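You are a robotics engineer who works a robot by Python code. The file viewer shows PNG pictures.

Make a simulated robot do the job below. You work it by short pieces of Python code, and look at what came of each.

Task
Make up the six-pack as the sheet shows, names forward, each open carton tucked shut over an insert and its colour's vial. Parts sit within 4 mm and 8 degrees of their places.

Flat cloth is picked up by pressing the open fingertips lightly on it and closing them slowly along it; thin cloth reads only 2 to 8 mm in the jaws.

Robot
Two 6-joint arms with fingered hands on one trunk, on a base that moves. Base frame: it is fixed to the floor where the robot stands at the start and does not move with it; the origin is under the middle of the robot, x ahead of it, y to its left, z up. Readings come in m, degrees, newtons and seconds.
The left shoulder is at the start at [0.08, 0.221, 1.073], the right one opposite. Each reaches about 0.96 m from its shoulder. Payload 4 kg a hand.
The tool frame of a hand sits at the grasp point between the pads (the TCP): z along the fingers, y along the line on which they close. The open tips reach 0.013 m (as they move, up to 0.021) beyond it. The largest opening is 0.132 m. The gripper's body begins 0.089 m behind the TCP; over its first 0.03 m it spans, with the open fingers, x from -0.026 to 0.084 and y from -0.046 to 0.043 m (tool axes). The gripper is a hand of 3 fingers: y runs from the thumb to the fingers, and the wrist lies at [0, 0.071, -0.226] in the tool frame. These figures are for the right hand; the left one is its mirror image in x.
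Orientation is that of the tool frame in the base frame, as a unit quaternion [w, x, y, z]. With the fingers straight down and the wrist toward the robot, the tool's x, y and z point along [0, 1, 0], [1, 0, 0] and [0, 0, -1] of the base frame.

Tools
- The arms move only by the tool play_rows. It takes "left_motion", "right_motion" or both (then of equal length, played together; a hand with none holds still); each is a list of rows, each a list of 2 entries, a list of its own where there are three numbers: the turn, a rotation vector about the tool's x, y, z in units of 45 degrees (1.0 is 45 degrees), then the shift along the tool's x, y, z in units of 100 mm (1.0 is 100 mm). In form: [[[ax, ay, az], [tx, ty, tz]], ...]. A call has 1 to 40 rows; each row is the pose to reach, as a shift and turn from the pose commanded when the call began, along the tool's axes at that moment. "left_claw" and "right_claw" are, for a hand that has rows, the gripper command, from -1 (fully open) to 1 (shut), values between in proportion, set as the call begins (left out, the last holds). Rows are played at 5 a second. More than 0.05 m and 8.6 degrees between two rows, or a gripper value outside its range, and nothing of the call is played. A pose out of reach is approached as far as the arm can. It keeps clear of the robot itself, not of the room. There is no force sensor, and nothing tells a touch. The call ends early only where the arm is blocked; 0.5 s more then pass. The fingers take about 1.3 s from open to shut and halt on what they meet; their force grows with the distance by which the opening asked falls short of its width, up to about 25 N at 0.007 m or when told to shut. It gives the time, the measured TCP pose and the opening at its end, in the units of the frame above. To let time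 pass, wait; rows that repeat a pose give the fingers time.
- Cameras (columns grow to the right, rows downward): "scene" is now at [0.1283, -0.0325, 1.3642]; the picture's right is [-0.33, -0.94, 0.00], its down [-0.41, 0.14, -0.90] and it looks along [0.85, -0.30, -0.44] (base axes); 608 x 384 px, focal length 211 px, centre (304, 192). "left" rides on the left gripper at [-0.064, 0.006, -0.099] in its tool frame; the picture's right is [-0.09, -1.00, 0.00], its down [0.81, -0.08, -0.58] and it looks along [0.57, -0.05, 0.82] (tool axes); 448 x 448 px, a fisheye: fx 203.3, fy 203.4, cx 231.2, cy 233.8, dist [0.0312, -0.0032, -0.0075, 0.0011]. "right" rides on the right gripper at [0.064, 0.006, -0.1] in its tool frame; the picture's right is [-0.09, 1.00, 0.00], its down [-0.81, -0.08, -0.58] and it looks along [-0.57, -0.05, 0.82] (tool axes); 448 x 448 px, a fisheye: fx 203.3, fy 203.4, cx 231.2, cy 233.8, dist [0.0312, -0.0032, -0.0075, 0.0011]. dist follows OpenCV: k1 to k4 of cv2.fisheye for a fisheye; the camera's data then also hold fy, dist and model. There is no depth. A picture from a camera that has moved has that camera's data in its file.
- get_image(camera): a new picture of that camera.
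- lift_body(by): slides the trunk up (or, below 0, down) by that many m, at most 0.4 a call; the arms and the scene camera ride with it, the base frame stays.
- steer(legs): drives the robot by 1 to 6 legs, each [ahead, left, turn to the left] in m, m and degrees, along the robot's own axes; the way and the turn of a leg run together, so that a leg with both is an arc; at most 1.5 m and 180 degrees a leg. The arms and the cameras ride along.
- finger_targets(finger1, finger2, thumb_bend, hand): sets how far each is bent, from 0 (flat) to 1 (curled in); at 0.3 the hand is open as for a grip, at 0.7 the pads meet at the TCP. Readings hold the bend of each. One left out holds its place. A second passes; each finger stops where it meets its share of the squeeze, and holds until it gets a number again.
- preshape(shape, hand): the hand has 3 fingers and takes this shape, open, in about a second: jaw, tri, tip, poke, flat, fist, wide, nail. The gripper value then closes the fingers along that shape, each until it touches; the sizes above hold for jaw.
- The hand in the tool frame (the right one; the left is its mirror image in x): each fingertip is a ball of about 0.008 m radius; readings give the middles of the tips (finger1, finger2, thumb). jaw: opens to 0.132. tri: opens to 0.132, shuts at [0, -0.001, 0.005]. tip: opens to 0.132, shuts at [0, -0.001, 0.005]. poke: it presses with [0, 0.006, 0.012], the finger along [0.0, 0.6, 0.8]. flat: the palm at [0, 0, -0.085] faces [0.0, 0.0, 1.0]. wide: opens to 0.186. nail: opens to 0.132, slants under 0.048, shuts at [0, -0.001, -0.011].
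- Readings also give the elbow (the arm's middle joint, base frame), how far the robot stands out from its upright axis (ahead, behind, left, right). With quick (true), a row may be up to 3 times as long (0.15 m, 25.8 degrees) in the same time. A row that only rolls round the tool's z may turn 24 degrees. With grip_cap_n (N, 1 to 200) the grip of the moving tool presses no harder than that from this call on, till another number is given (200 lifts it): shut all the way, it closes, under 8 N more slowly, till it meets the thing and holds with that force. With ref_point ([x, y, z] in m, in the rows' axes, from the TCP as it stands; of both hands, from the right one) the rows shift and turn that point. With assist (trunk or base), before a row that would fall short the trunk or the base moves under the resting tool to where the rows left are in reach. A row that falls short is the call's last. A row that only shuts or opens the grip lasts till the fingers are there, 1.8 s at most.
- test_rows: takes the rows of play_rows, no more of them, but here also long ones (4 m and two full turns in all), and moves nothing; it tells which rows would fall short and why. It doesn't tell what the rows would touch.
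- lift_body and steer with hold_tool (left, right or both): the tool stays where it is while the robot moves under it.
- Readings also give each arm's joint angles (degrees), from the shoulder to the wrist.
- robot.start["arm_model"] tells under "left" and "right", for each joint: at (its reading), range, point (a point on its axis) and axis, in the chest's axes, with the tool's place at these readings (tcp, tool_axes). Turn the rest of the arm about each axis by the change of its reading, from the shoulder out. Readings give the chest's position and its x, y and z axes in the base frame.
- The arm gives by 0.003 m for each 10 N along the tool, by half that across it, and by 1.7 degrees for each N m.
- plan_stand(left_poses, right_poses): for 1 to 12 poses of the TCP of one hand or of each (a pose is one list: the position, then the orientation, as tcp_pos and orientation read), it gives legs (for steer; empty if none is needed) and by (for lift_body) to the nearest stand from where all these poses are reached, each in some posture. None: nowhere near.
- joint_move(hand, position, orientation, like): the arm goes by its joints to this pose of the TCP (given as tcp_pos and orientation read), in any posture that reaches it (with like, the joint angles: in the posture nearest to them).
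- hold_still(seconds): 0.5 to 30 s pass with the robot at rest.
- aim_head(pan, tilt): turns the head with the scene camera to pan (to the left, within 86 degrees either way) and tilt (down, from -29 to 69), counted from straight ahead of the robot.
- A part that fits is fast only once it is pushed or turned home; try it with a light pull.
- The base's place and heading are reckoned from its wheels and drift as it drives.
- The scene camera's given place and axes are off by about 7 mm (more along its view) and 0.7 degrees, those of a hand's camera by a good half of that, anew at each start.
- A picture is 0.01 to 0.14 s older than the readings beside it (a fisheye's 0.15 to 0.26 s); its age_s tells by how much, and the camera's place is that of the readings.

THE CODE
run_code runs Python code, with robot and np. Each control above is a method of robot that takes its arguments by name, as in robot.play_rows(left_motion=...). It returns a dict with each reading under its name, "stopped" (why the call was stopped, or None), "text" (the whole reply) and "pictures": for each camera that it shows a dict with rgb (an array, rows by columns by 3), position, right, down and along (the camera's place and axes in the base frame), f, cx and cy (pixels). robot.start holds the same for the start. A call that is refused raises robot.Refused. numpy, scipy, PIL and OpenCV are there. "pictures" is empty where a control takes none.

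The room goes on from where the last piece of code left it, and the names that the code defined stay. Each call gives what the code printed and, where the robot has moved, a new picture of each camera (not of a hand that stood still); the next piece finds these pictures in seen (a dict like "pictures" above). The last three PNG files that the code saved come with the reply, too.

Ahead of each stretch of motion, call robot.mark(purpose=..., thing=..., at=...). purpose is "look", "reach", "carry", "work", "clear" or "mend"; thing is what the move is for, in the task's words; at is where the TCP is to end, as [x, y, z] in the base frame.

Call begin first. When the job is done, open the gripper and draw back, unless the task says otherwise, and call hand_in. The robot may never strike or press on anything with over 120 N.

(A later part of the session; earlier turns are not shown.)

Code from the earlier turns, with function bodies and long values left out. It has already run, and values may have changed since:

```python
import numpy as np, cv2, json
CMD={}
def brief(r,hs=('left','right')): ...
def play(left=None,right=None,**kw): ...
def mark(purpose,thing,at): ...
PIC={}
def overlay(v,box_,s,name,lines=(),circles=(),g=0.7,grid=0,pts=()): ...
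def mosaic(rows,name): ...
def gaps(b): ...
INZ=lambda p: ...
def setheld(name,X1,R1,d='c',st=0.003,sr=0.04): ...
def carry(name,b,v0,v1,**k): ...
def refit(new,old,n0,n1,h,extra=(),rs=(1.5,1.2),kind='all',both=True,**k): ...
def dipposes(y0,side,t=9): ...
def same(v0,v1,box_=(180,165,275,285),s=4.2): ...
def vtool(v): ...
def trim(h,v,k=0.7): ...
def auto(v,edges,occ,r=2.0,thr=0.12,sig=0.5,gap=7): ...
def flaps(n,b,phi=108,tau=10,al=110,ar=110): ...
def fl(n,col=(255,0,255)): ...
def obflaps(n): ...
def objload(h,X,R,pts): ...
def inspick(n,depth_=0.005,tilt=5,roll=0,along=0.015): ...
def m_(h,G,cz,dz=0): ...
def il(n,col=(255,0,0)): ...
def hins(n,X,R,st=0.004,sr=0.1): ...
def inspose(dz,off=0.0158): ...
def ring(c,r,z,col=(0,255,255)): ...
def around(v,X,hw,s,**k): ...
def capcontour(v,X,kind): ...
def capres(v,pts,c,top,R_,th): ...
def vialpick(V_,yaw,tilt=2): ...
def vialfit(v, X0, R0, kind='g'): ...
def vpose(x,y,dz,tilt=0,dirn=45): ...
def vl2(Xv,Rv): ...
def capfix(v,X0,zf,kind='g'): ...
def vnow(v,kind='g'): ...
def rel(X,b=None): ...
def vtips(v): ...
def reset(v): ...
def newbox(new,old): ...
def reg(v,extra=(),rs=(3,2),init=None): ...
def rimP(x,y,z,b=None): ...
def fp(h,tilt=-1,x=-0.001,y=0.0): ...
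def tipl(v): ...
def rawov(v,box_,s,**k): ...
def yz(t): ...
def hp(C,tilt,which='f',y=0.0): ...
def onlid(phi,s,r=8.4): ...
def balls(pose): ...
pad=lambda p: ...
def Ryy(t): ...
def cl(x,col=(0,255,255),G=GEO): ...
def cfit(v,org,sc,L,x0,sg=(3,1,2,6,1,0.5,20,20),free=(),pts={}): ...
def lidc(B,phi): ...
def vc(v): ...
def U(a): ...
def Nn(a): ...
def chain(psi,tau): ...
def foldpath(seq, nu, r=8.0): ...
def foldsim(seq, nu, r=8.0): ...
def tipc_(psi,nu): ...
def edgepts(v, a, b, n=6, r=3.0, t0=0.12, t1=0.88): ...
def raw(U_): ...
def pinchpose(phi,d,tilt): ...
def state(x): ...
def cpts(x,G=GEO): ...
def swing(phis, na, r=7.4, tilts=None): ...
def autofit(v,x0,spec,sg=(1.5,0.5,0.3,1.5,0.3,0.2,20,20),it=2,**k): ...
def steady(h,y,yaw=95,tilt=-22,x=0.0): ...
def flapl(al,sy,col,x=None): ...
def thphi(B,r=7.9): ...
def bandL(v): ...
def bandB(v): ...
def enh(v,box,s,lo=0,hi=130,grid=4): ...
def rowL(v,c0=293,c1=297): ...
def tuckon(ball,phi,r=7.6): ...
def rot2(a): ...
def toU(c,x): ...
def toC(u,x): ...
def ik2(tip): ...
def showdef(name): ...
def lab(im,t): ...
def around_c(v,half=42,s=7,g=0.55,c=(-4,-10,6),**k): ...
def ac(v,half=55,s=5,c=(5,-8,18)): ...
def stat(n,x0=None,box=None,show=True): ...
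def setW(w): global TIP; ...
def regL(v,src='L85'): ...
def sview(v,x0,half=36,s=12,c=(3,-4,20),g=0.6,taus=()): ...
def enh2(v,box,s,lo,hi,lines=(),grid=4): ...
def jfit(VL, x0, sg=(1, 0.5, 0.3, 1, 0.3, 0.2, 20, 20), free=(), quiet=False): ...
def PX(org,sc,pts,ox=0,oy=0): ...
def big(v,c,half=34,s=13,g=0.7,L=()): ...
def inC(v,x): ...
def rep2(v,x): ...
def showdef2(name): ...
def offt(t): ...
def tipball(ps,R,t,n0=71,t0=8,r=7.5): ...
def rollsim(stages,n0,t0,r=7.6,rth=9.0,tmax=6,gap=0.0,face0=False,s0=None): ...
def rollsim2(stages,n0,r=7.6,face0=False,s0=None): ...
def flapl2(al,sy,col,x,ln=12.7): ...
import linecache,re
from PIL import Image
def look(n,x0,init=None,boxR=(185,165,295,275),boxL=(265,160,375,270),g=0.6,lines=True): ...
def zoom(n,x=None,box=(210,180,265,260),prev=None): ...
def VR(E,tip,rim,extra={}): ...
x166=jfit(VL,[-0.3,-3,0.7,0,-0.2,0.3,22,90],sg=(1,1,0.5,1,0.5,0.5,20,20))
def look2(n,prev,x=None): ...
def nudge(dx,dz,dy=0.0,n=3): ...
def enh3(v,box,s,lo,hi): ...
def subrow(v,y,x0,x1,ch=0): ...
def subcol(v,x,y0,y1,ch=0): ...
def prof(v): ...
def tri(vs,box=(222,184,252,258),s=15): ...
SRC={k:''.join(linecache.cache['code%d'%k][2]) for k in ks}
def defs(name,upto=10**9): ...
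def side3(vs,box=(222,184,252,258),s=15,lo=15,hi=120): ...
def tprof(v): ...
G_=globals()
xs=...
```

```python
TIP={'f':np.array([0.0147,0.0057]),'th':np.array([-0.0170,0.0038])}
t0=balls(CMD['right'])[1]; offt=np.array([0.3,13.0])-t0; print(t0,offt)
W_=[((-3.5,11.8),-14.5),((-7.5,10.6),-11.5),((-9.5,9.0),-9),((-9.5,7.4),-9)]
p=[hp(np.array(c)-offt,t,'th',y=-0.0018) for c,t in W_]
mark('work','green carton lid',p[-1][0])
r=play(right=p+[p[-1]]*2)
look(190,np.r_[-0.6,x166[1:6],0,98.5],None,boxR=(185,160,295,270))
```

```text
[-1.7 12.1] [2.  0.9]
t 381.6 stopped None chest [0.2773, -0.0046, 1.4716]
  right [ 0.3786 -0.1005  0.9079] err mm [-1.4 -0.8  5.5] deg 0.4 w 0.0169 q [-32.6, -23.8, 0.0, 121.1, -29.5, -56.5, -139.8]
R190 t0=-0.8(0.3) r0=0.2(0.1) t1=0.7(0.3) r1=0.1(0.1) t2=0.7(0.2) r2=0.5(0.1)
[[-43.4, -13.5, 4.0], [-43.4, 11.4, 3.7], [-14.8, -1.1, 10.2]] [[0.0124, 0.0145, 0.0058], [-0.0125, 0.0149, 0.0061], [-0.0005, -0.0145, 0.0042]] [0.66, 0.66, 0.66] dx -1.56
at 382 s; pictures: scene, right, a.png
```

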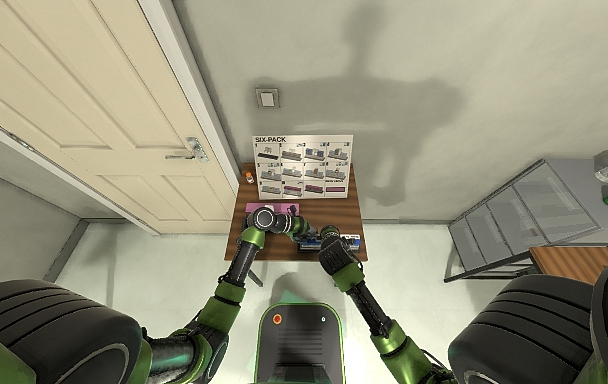

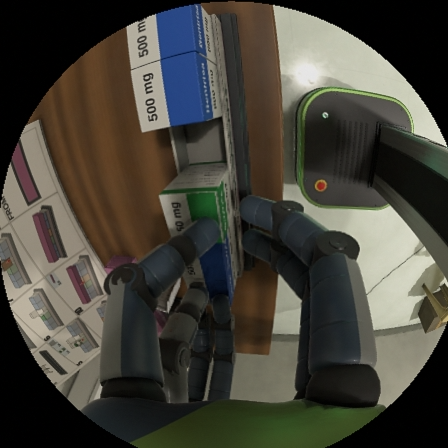

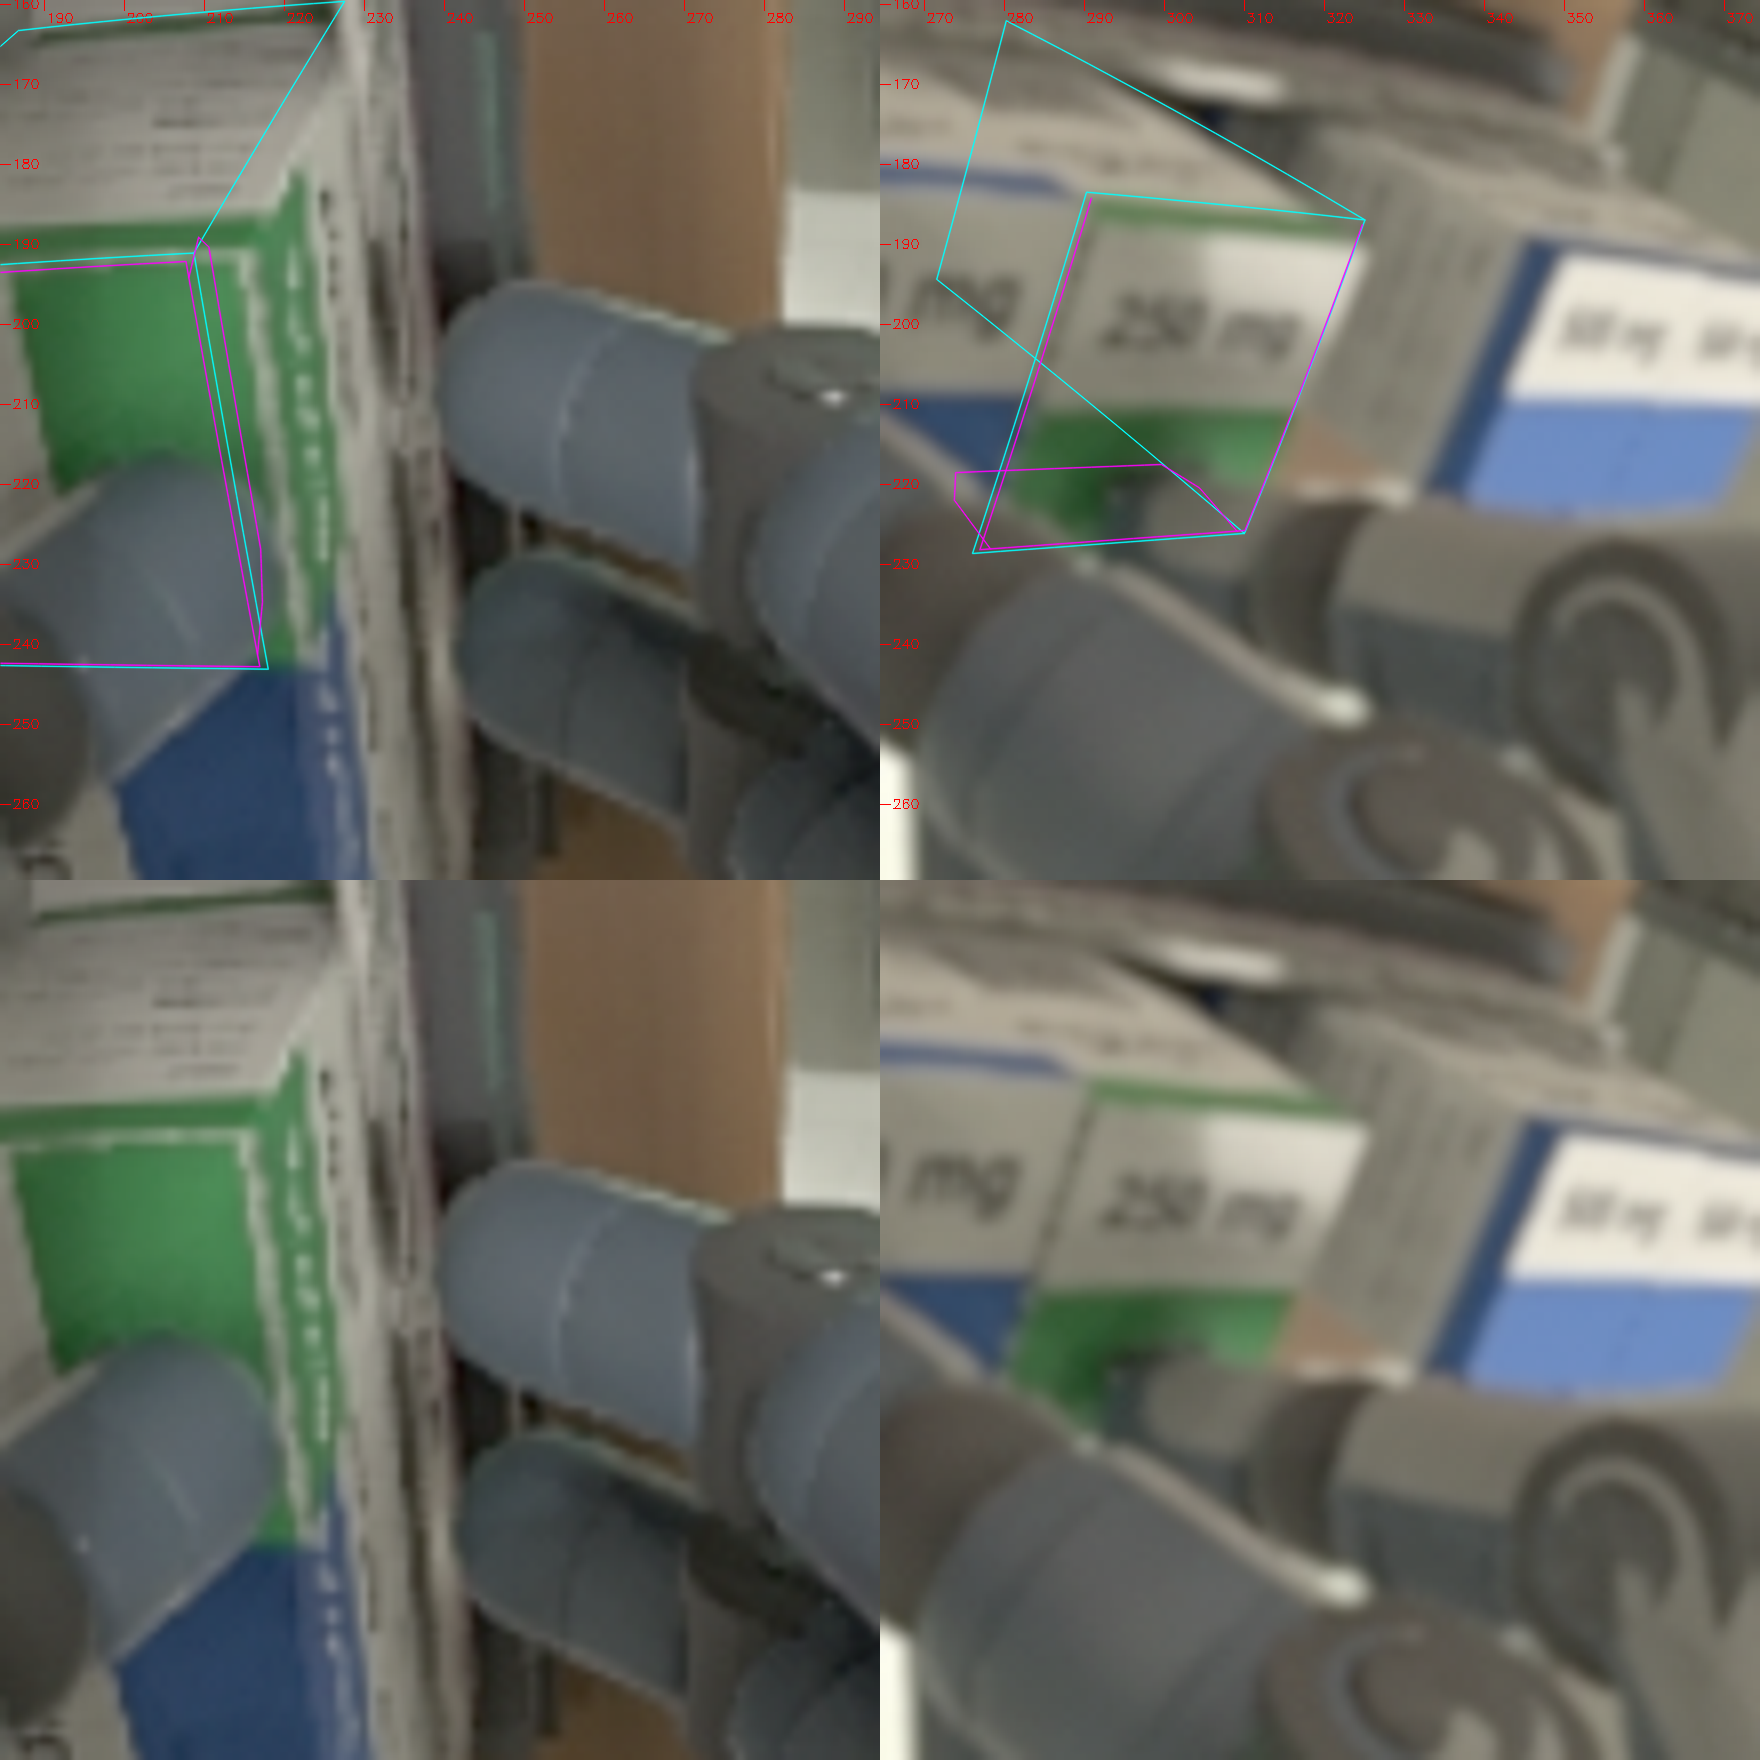

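```python
t0=balls(CMD['right'])[1]; print(t0)
p=[hp(t0+d,-9,'th',y=-0.0018) for d in([0.8,2.5],[1.5,5],[1.8,7],[2,8])]
mark('clear','green carton lid',p[-1][0])
r=play(right=p+[p[-1]])
look(191,np.r_[-0.6,x166[1:6],0,98.5],None,boxR=(170,160,280,270),lines=False)
```

```text
[-11.5   6.5]
t 383.0 stopped None chest [0.2778, -0.0048, 1.4716]
  right [ 0.381  -0.0996  0.9117] err mm [-0.9  0.1  1.3] deg 0.2 w 0.0187 q [-32.4, -23.4, 0.0, 121.6, -28.8, -57.7, -140.7]
R191 t0=-1.9(0.2) r0=0.2(0.1) t1=-0.0(0.3) r1=0.4(0.1) t2=0.2(0.2) r2=-0.4(0.1)
[[-40.1, -13.4, 8.4], [-40.4, 11.5, 8.0], [-9.6, -2.3, 15.3]] [[0.0124, 0.0145, 0.0058], [-0.0125, 0.0149, 0.0061], [0.0012, -0.0167, 0.0038]] [0.66, 0.66, 0.65] dx 0.62
at 383 s; pictures: scene, right, a.png
```

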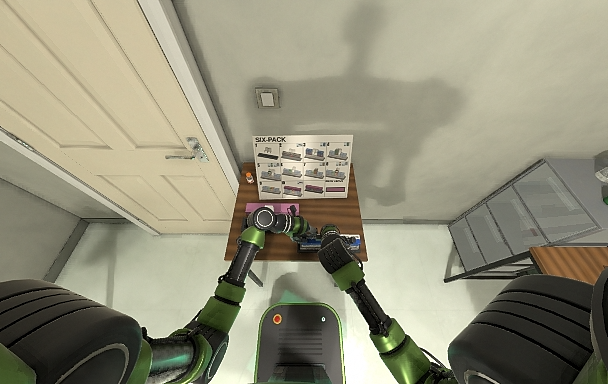

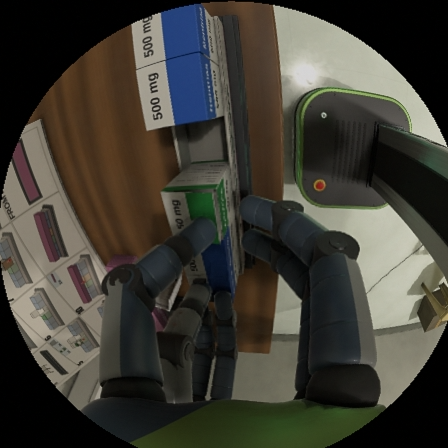

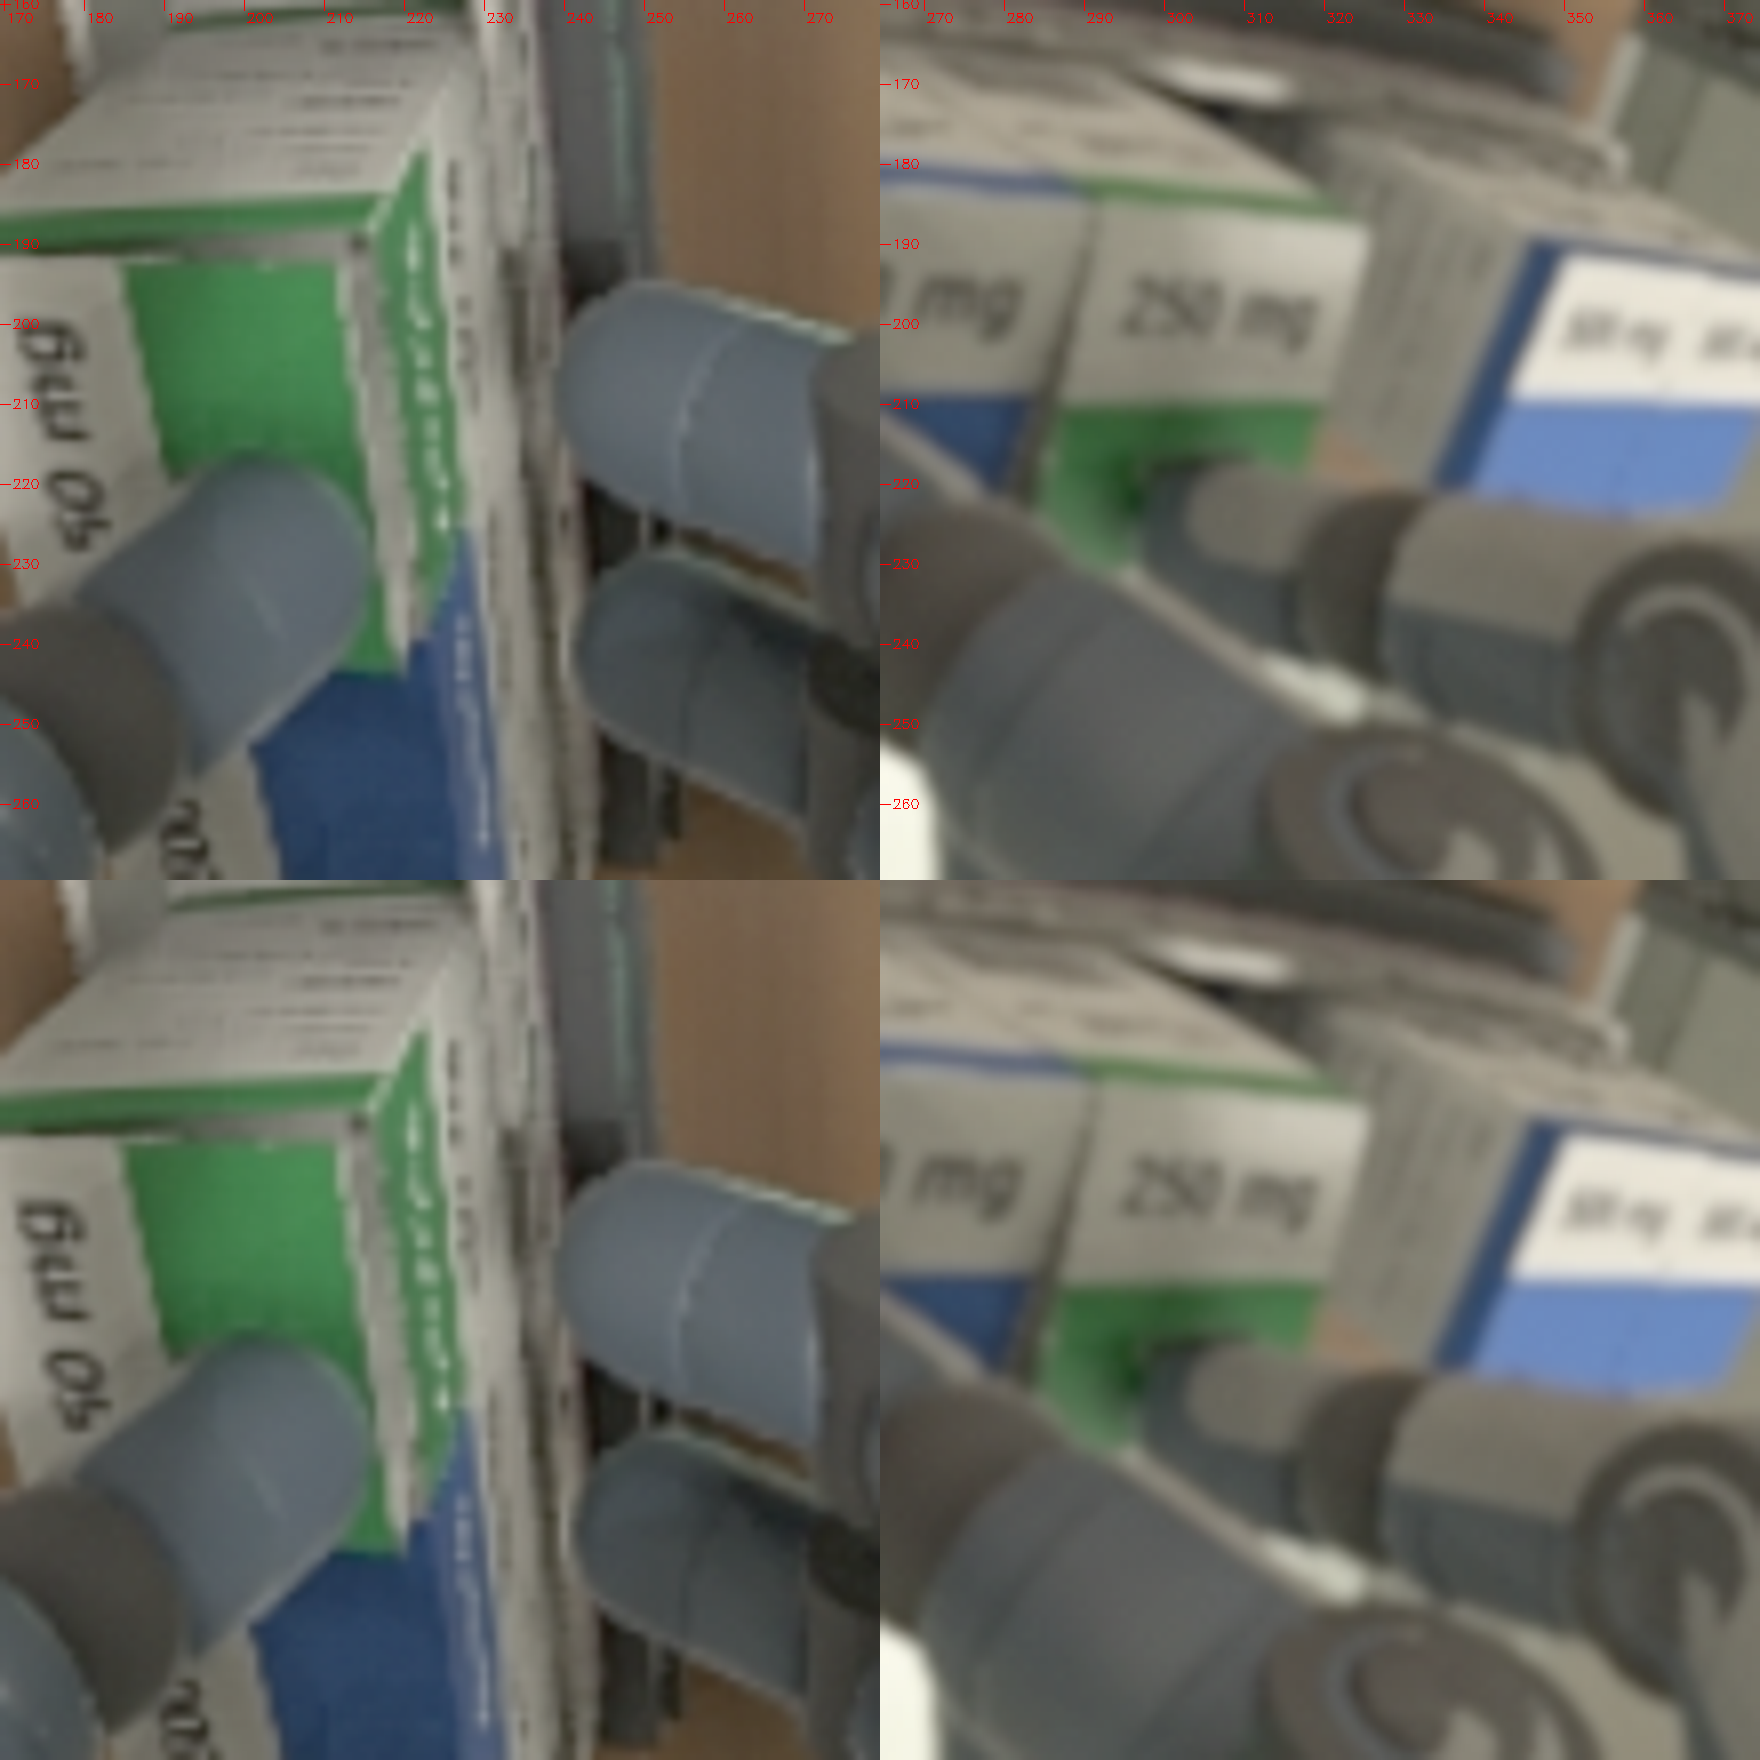

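```python
t0=balls(CMD['right'])[1]; print(t0)
p=[hp(t0+d,-9,'th',y=-0.0018) for d in([0.3,1.5],[0.6,3])]
mark('clear','green carton lid',p[-1][0])
r=play(right=p+[p[-1]]*2)
look(192,np.r_[-0.6,x166[1:6],0,98.5],'R191',boxR=(170,160,280,270),lines=False)
mosaic([[overlay(v,(190,175,240,255),11,None,g=0.6,grid=10) for v in('R190','R191','R192')]],'b.png')
```

```text
[-9.5 14.5]
t 384.1 stopped None chest [0.2777, -0.0048, 1.4716]
  right [ 0.3813 -0.1001  0.9144] err mm [-1.2 -0.4  1. ] deg 0.2 w 0.0188 q [-32.4, -23.4, 0.0, 122.1, -28.6, -58.0, -141.0]
R192 t0=-2.4(0.2) r0=0.2(0.1) t1=-0.0(0.3) r1=0.3(0.1) t2=1.4(0.2) r2=-0.4(0.1)
[[-40.1, -13.6, 10.8], [-40.3, 11.3, 10.4], [-9.5, -2.4, 17.7]] [[0.0124, 0.0145, 0.0058], [-0.0125, 0.0149, 0.0061], [0.0012, -0.0167, 0.0038]] [0.66, 0.66, 0.65] dx 0.56
at 384 s; pictures: scene, a.png, b.png
```

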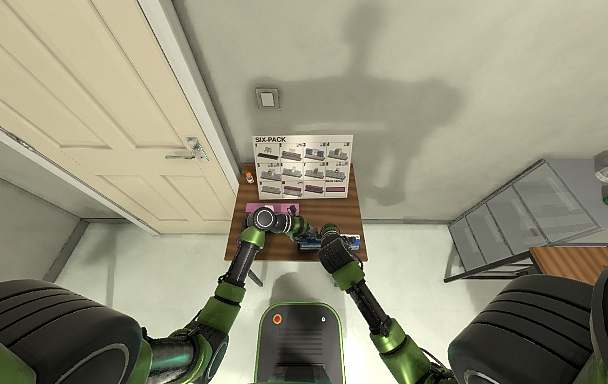

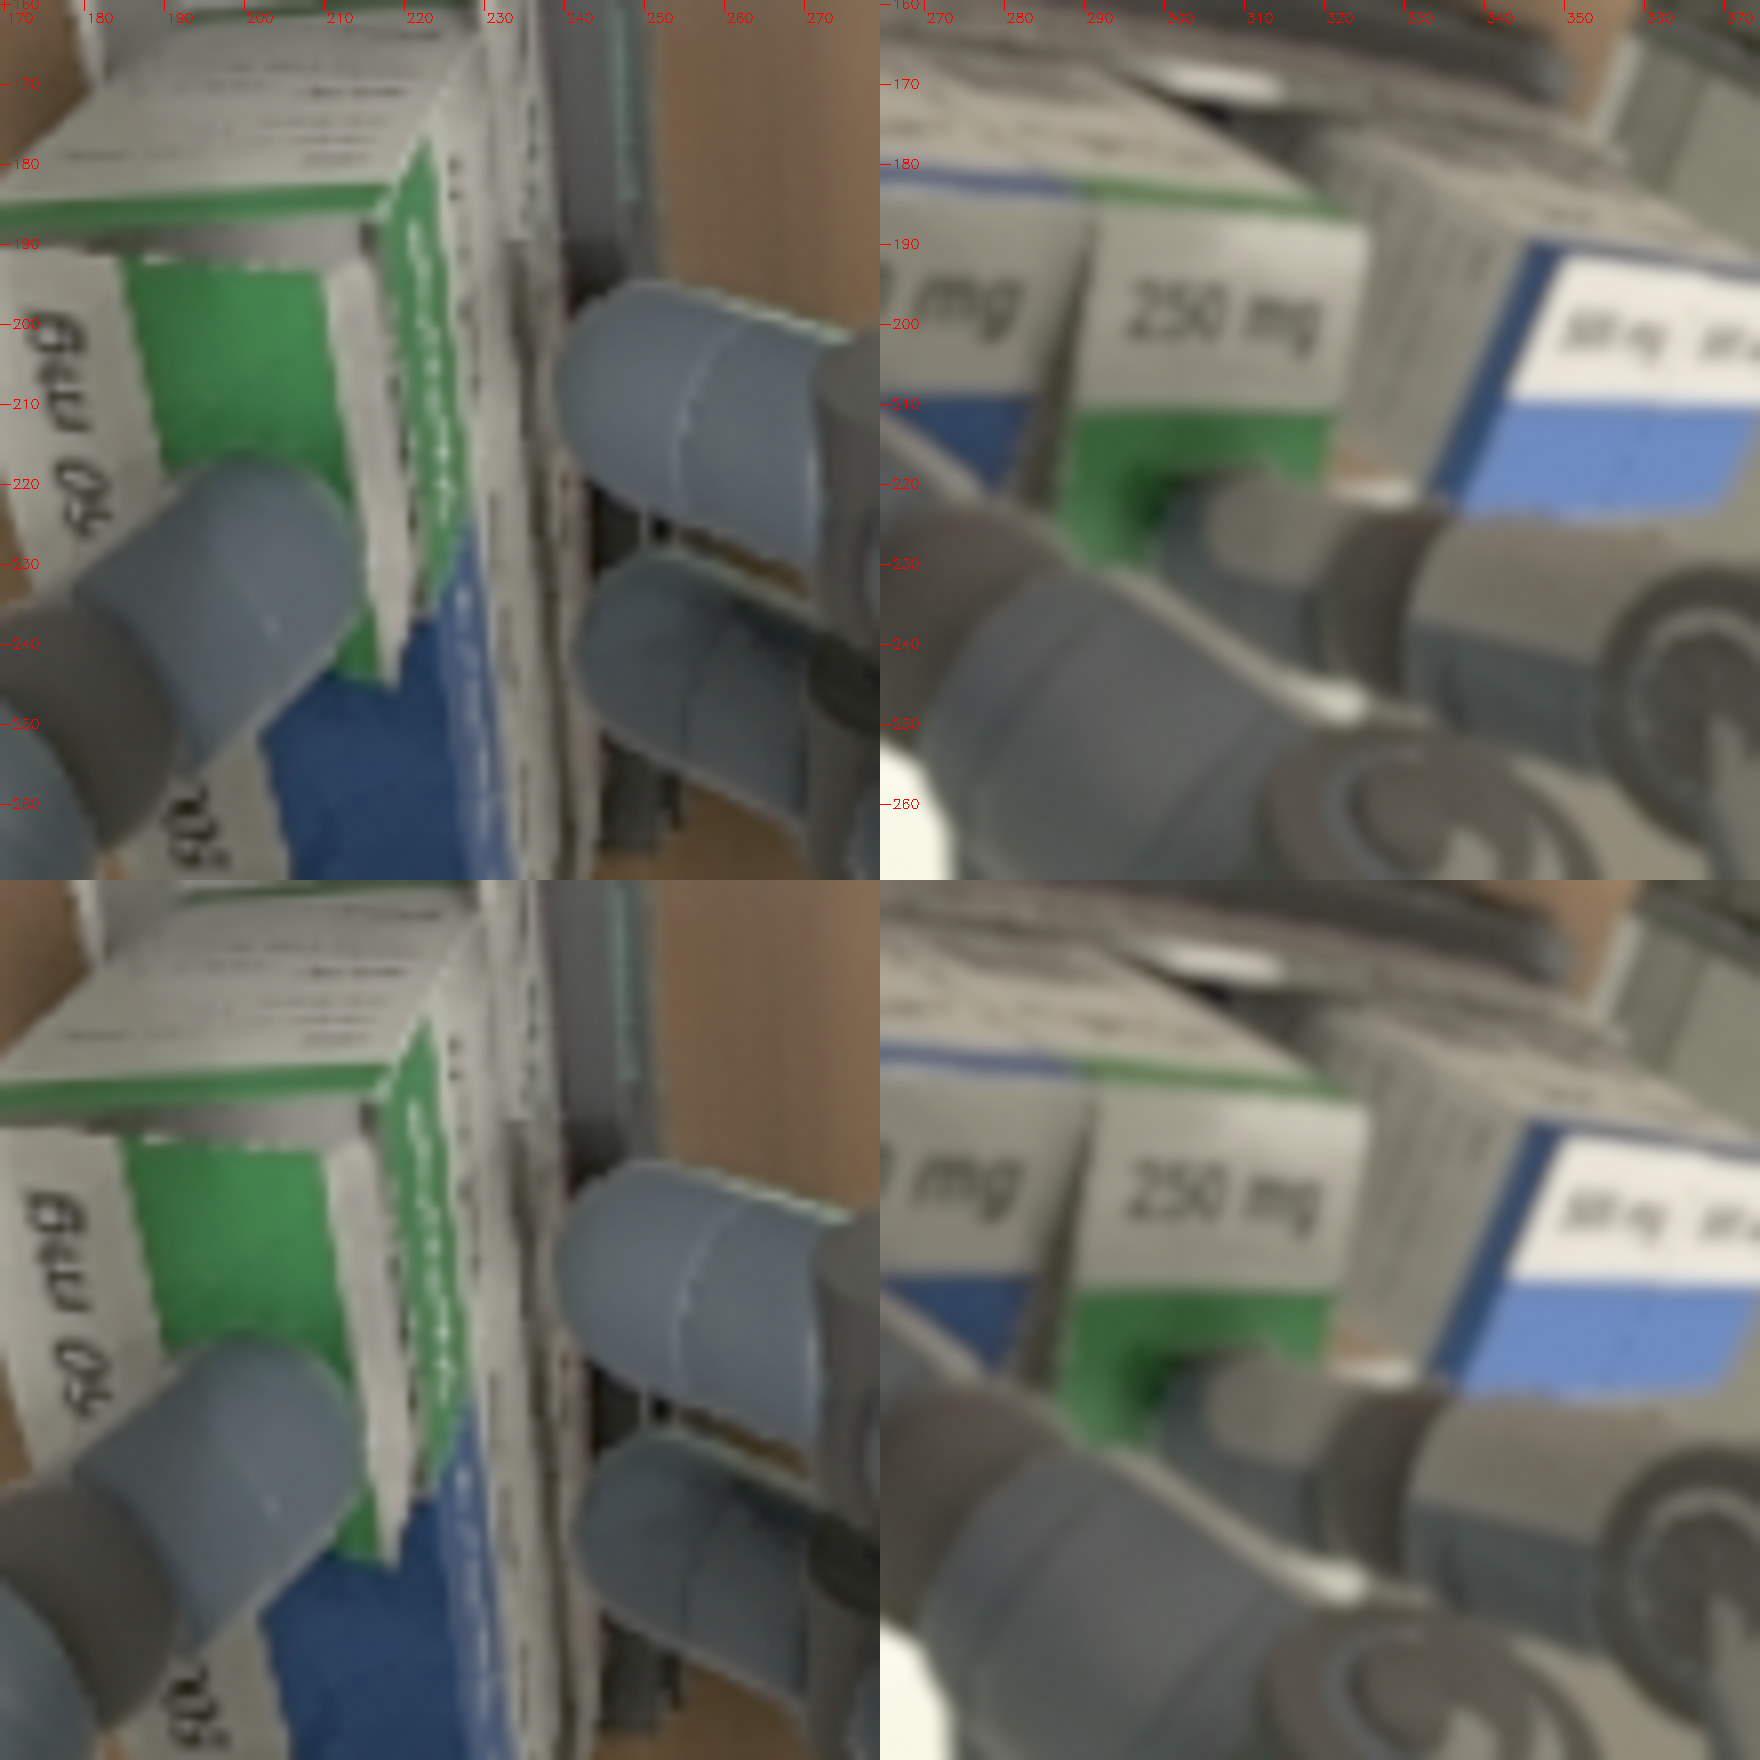

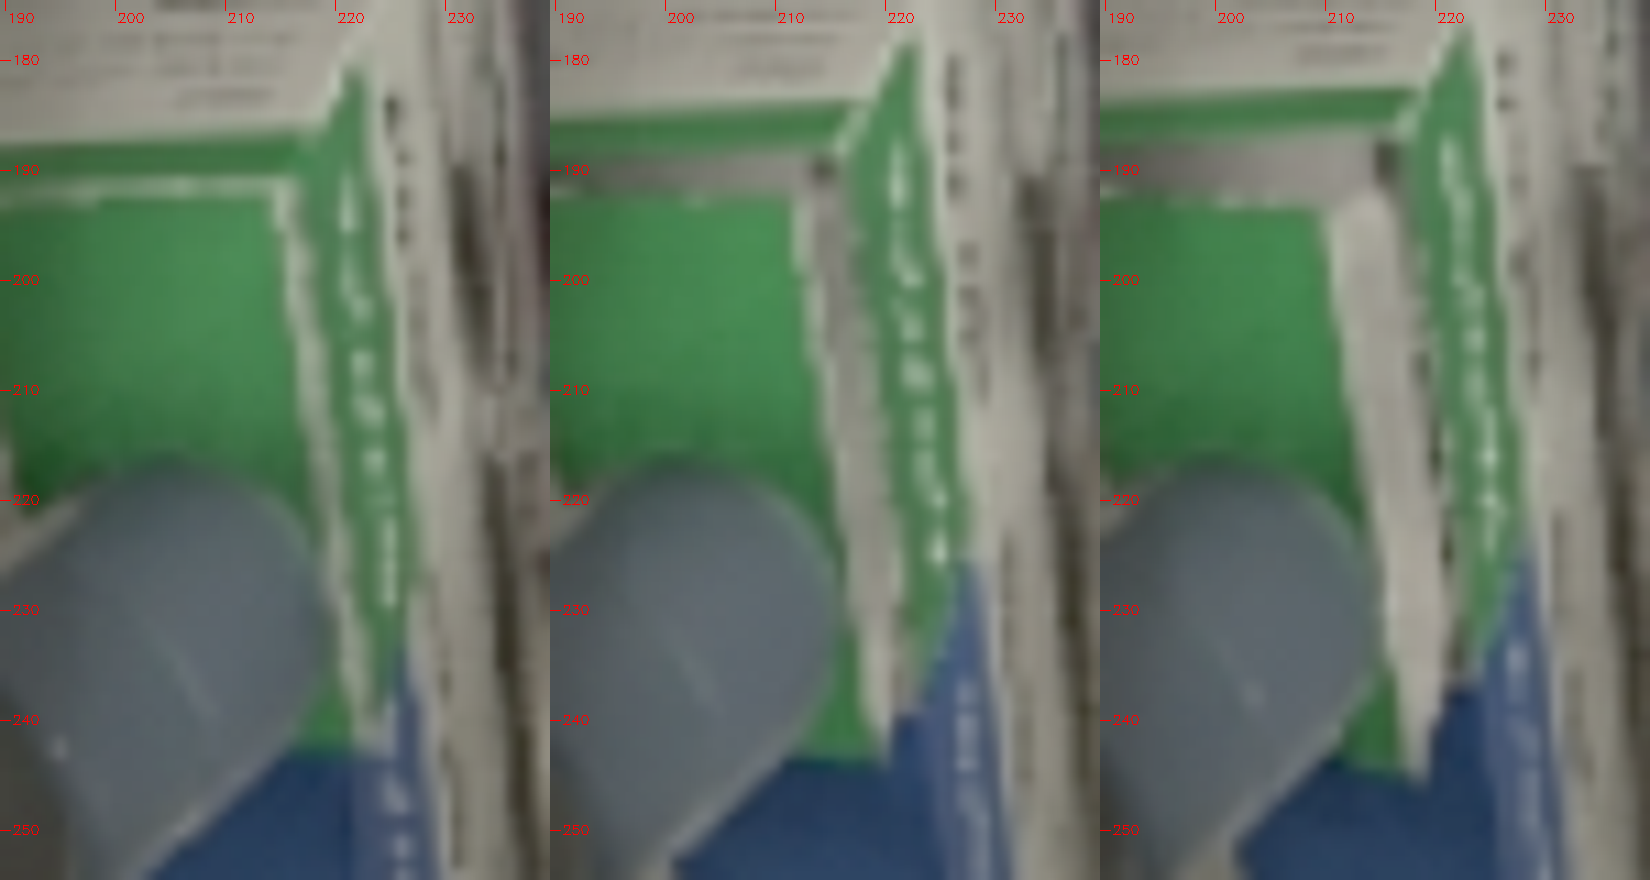

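```python
ims=[enh3('R190',(158,178,232,250),13,20,140),enh3('L190',(270,172,345,244),13,20,200)]
M_=Image.new('RGB',(ims[0].width+ims[1].width,ims[0].height)); M_.paste(ims[0],(0,0)); M_.paste(ims[1],(ims[0].width,0)); M_.save('a.png')
A=PIC['R190']['rgb']; print(A[186:200,162:218:4,0])
```

```text
[[ 91  85  89  85  83  87  88  88  92 101 104 103  97  93]
 [ 91 100  91  86  83  85  86  87  84  83  75  68  59  51]
 [ 89 104  88  79  69  62  53  44  37  32  31  30  30  28]
 [ 87  97  73  56  45  38  31  26  25  25  26  27  27  25]
 [ 76  45  31  26  24  23  23  23  25  28  29  33  34  36]
 [ 58  26  24  23  23  23  27  29  39  53  59  82  75  83]
 [ 40  25  26  25  27  29  40  40  50  70  61  78  68  82]
 [ 48  53  62  62  71  74  58  42  35  47  31  37  38  65]
 [100 109 109  97  95  91  48  26  23  29  27  32  34  62]
 [155 156 133 113 101  92  46  19  19  25  27  30  33  55]
 [167 156 129 111 100  89  51  18  19  25  28  31  33  43]
 [168 155 130 111  99  88  56  17  19  24  27  32  34  41]
 [167 156 129 111  96  86  52  17  20  25  27  32  35  39]
 [165 156 131 112  96  87  56  16  20  25  27  31  33  36]]
at 384 s; pictures: a.png
```

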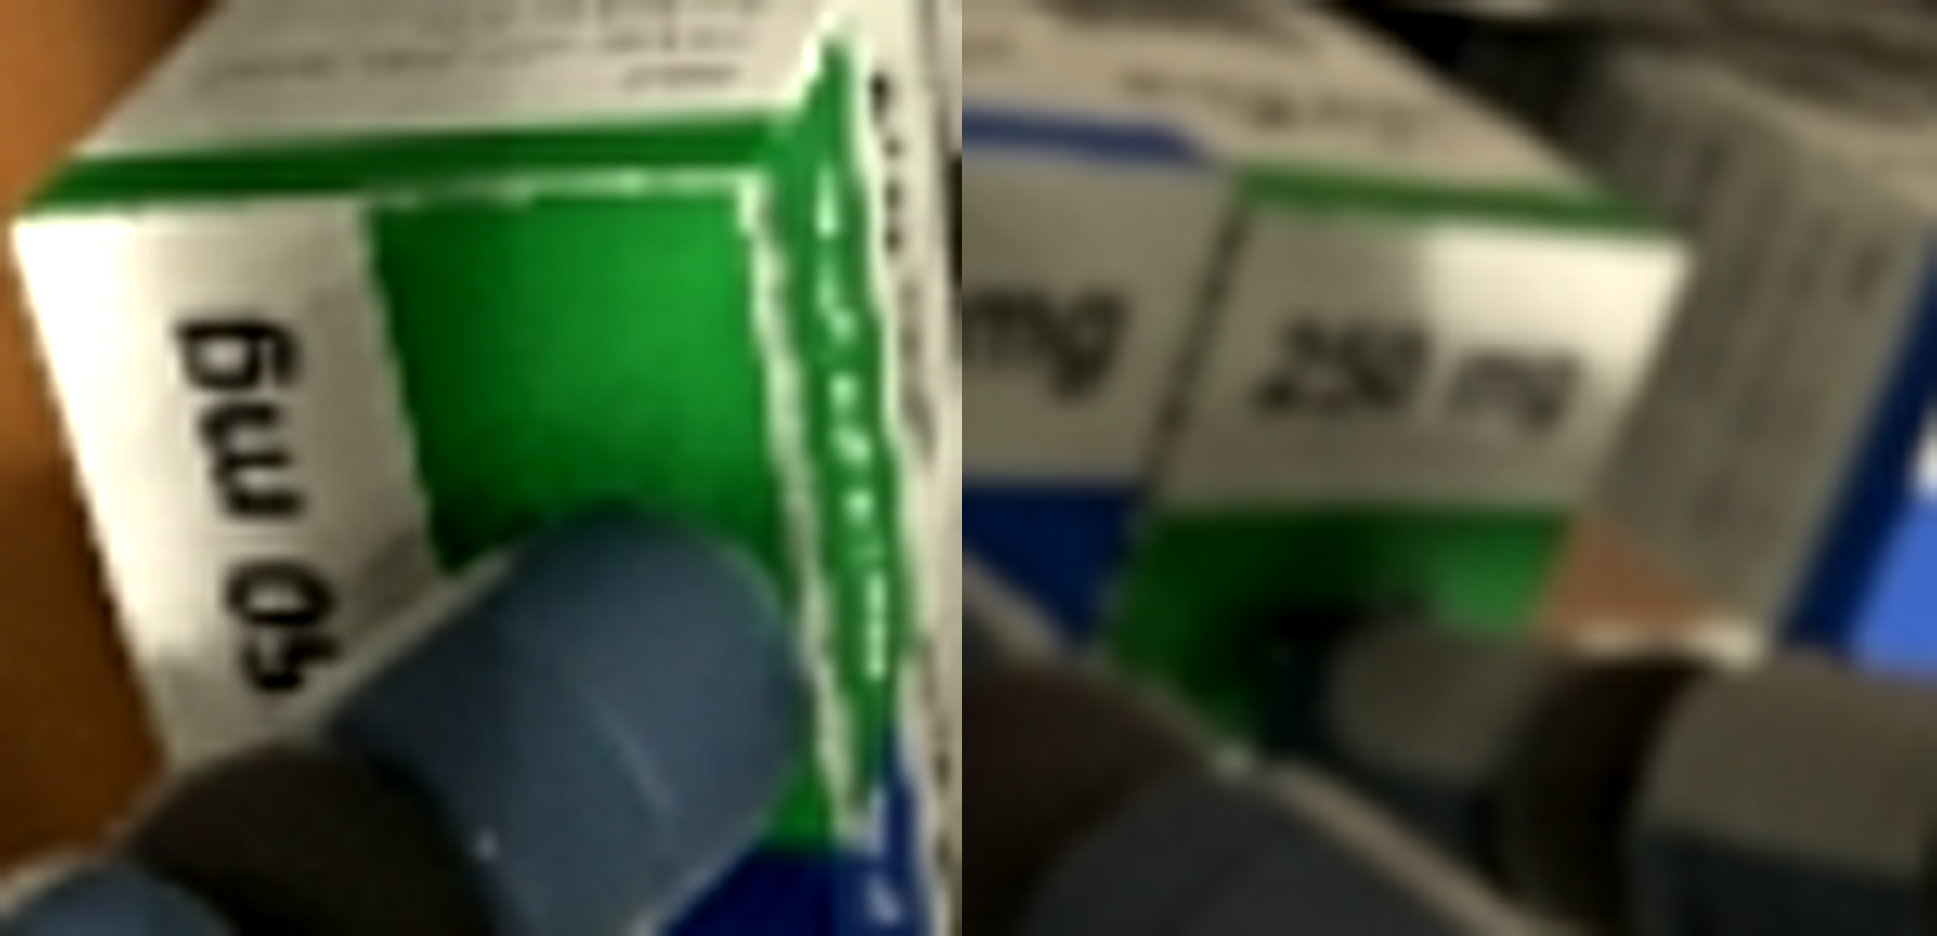

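```python
t0=balls(CMD['right'])[1]; print(t0)
p=[hp(np.array(c),-9,'th',y=-0.0018) for c in([-9.6,13.5],[-9.8,10],[-9.6,7],[-9.2,4.5],[-8.8,2.5])]
mark('work','green carton lid',p[-1][0])
r=play(right=p+[p[-1]]*2)
look(193,np.r_[-0.6,x166[1:6],0,98.5],'R190',boxR=(160,160,270,270),lines=False)
ims=[enh3('R190',(158,178,232,250),12,20,140),enh3('R193',(158,178,232,250),12,20,140)]
M_=Image.new('RGB',(ims[0].width+ims[1].width,ims[0].height)); M_.paste(ims[0],(0,0)); M_.paste(ims[1],(ims[0].width,0)); M_.save('b.png')
A=PIC['R193']['rgb']; print(A[186:202,162:222:4,0]); brief(r,['left'])
```

```text
[-8.9 17.5]
t 386.1 stopped None chest [0.2749, -0.0028, 1.4709]
  right [ 0.3804 -0.0995  0.908 ] err mm [-2.2  0.2  9.6] deg 1.0 w 0.0197 q [-32.6, -23.9, 0.0, 120.9, -29.8, -55.9, -139.4]
R193 t0=-1.7(0.2) r0=0.2(0.1) t1=0.7(0.3) r1=0.2(0.1) t2=0.4(0.2) r2=-0.2(0.1)
[[-41.2, -13.4, 4.3], [-41.5, 11.5, 4.0], [-9.3, -1.1, 11.0]] [[0.0124, 0.0145, 0.0058], [-0.0125, 0.0149, 0.0061], [-0.0001, -0.0181, 0.0048]] [0.66, 0.66, 0.66] dx 1.98
[[ 91 110  92  85  85  87  88  86  86  97  99 102 101 103  35]
 [ 89 110  92  85  83  85  84  80  74  76  72  69  65  64  34]
 [ 94 102  79  67  59  53  44  36  32  30  30  30  30  39  34]
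 [ 81  64  48  37  31  28  24  23  23  23  26  27  26  54  35]
 [ 49  35  27  23  22  22  22  24  24  25  28  32  33  51  37]
 [ 29  25  23  24  24  25  24  34  39  50  55  72  84  45  49]
 [ 28  29  28  43  44  40  30  46  56  56  57  70  76  42  66]
 [ 65  72  75  86  87  72  34  36  48  26  31  36  41  40  86]
 [154 142 126 115 107  90  24  24  26  25  28  30  41  43 103]
 [171 166 143 122 109  93  19  19  21  24  27  30  40  57 103]
 [170 162 143 121 104  88  17  19  22  24  27  30  37  70  64]
 [169 161 145 120 103  83  18  19  21  24  27  30  34  62  58]
 [169 162 146 118 103  83  17  19  21  25  27  30  32  57  57]
 [169 162 146 121 103  86  17  19  21  25  27  30  31  60  54]
 [169 163 147 122  99  85  16  19  21  23  27  29  30  68  51]
 [167 162 132 103  95  83  16  17  21  24  26  30  30  71  64]]
t 386.1 stopped None chest [0.2749, -0.0028, 1.4709]
  left [ 0.4062 -0.0311  0.9115] err mm [-2.8 -1.4  3.6] deg 0.4 w 0.0076 q [-17.7, -8.1, 0.0, 104.2, 58.5, -73.1, 106.4]
at 386 s; pictures: scene, right, a.png, b.png
```

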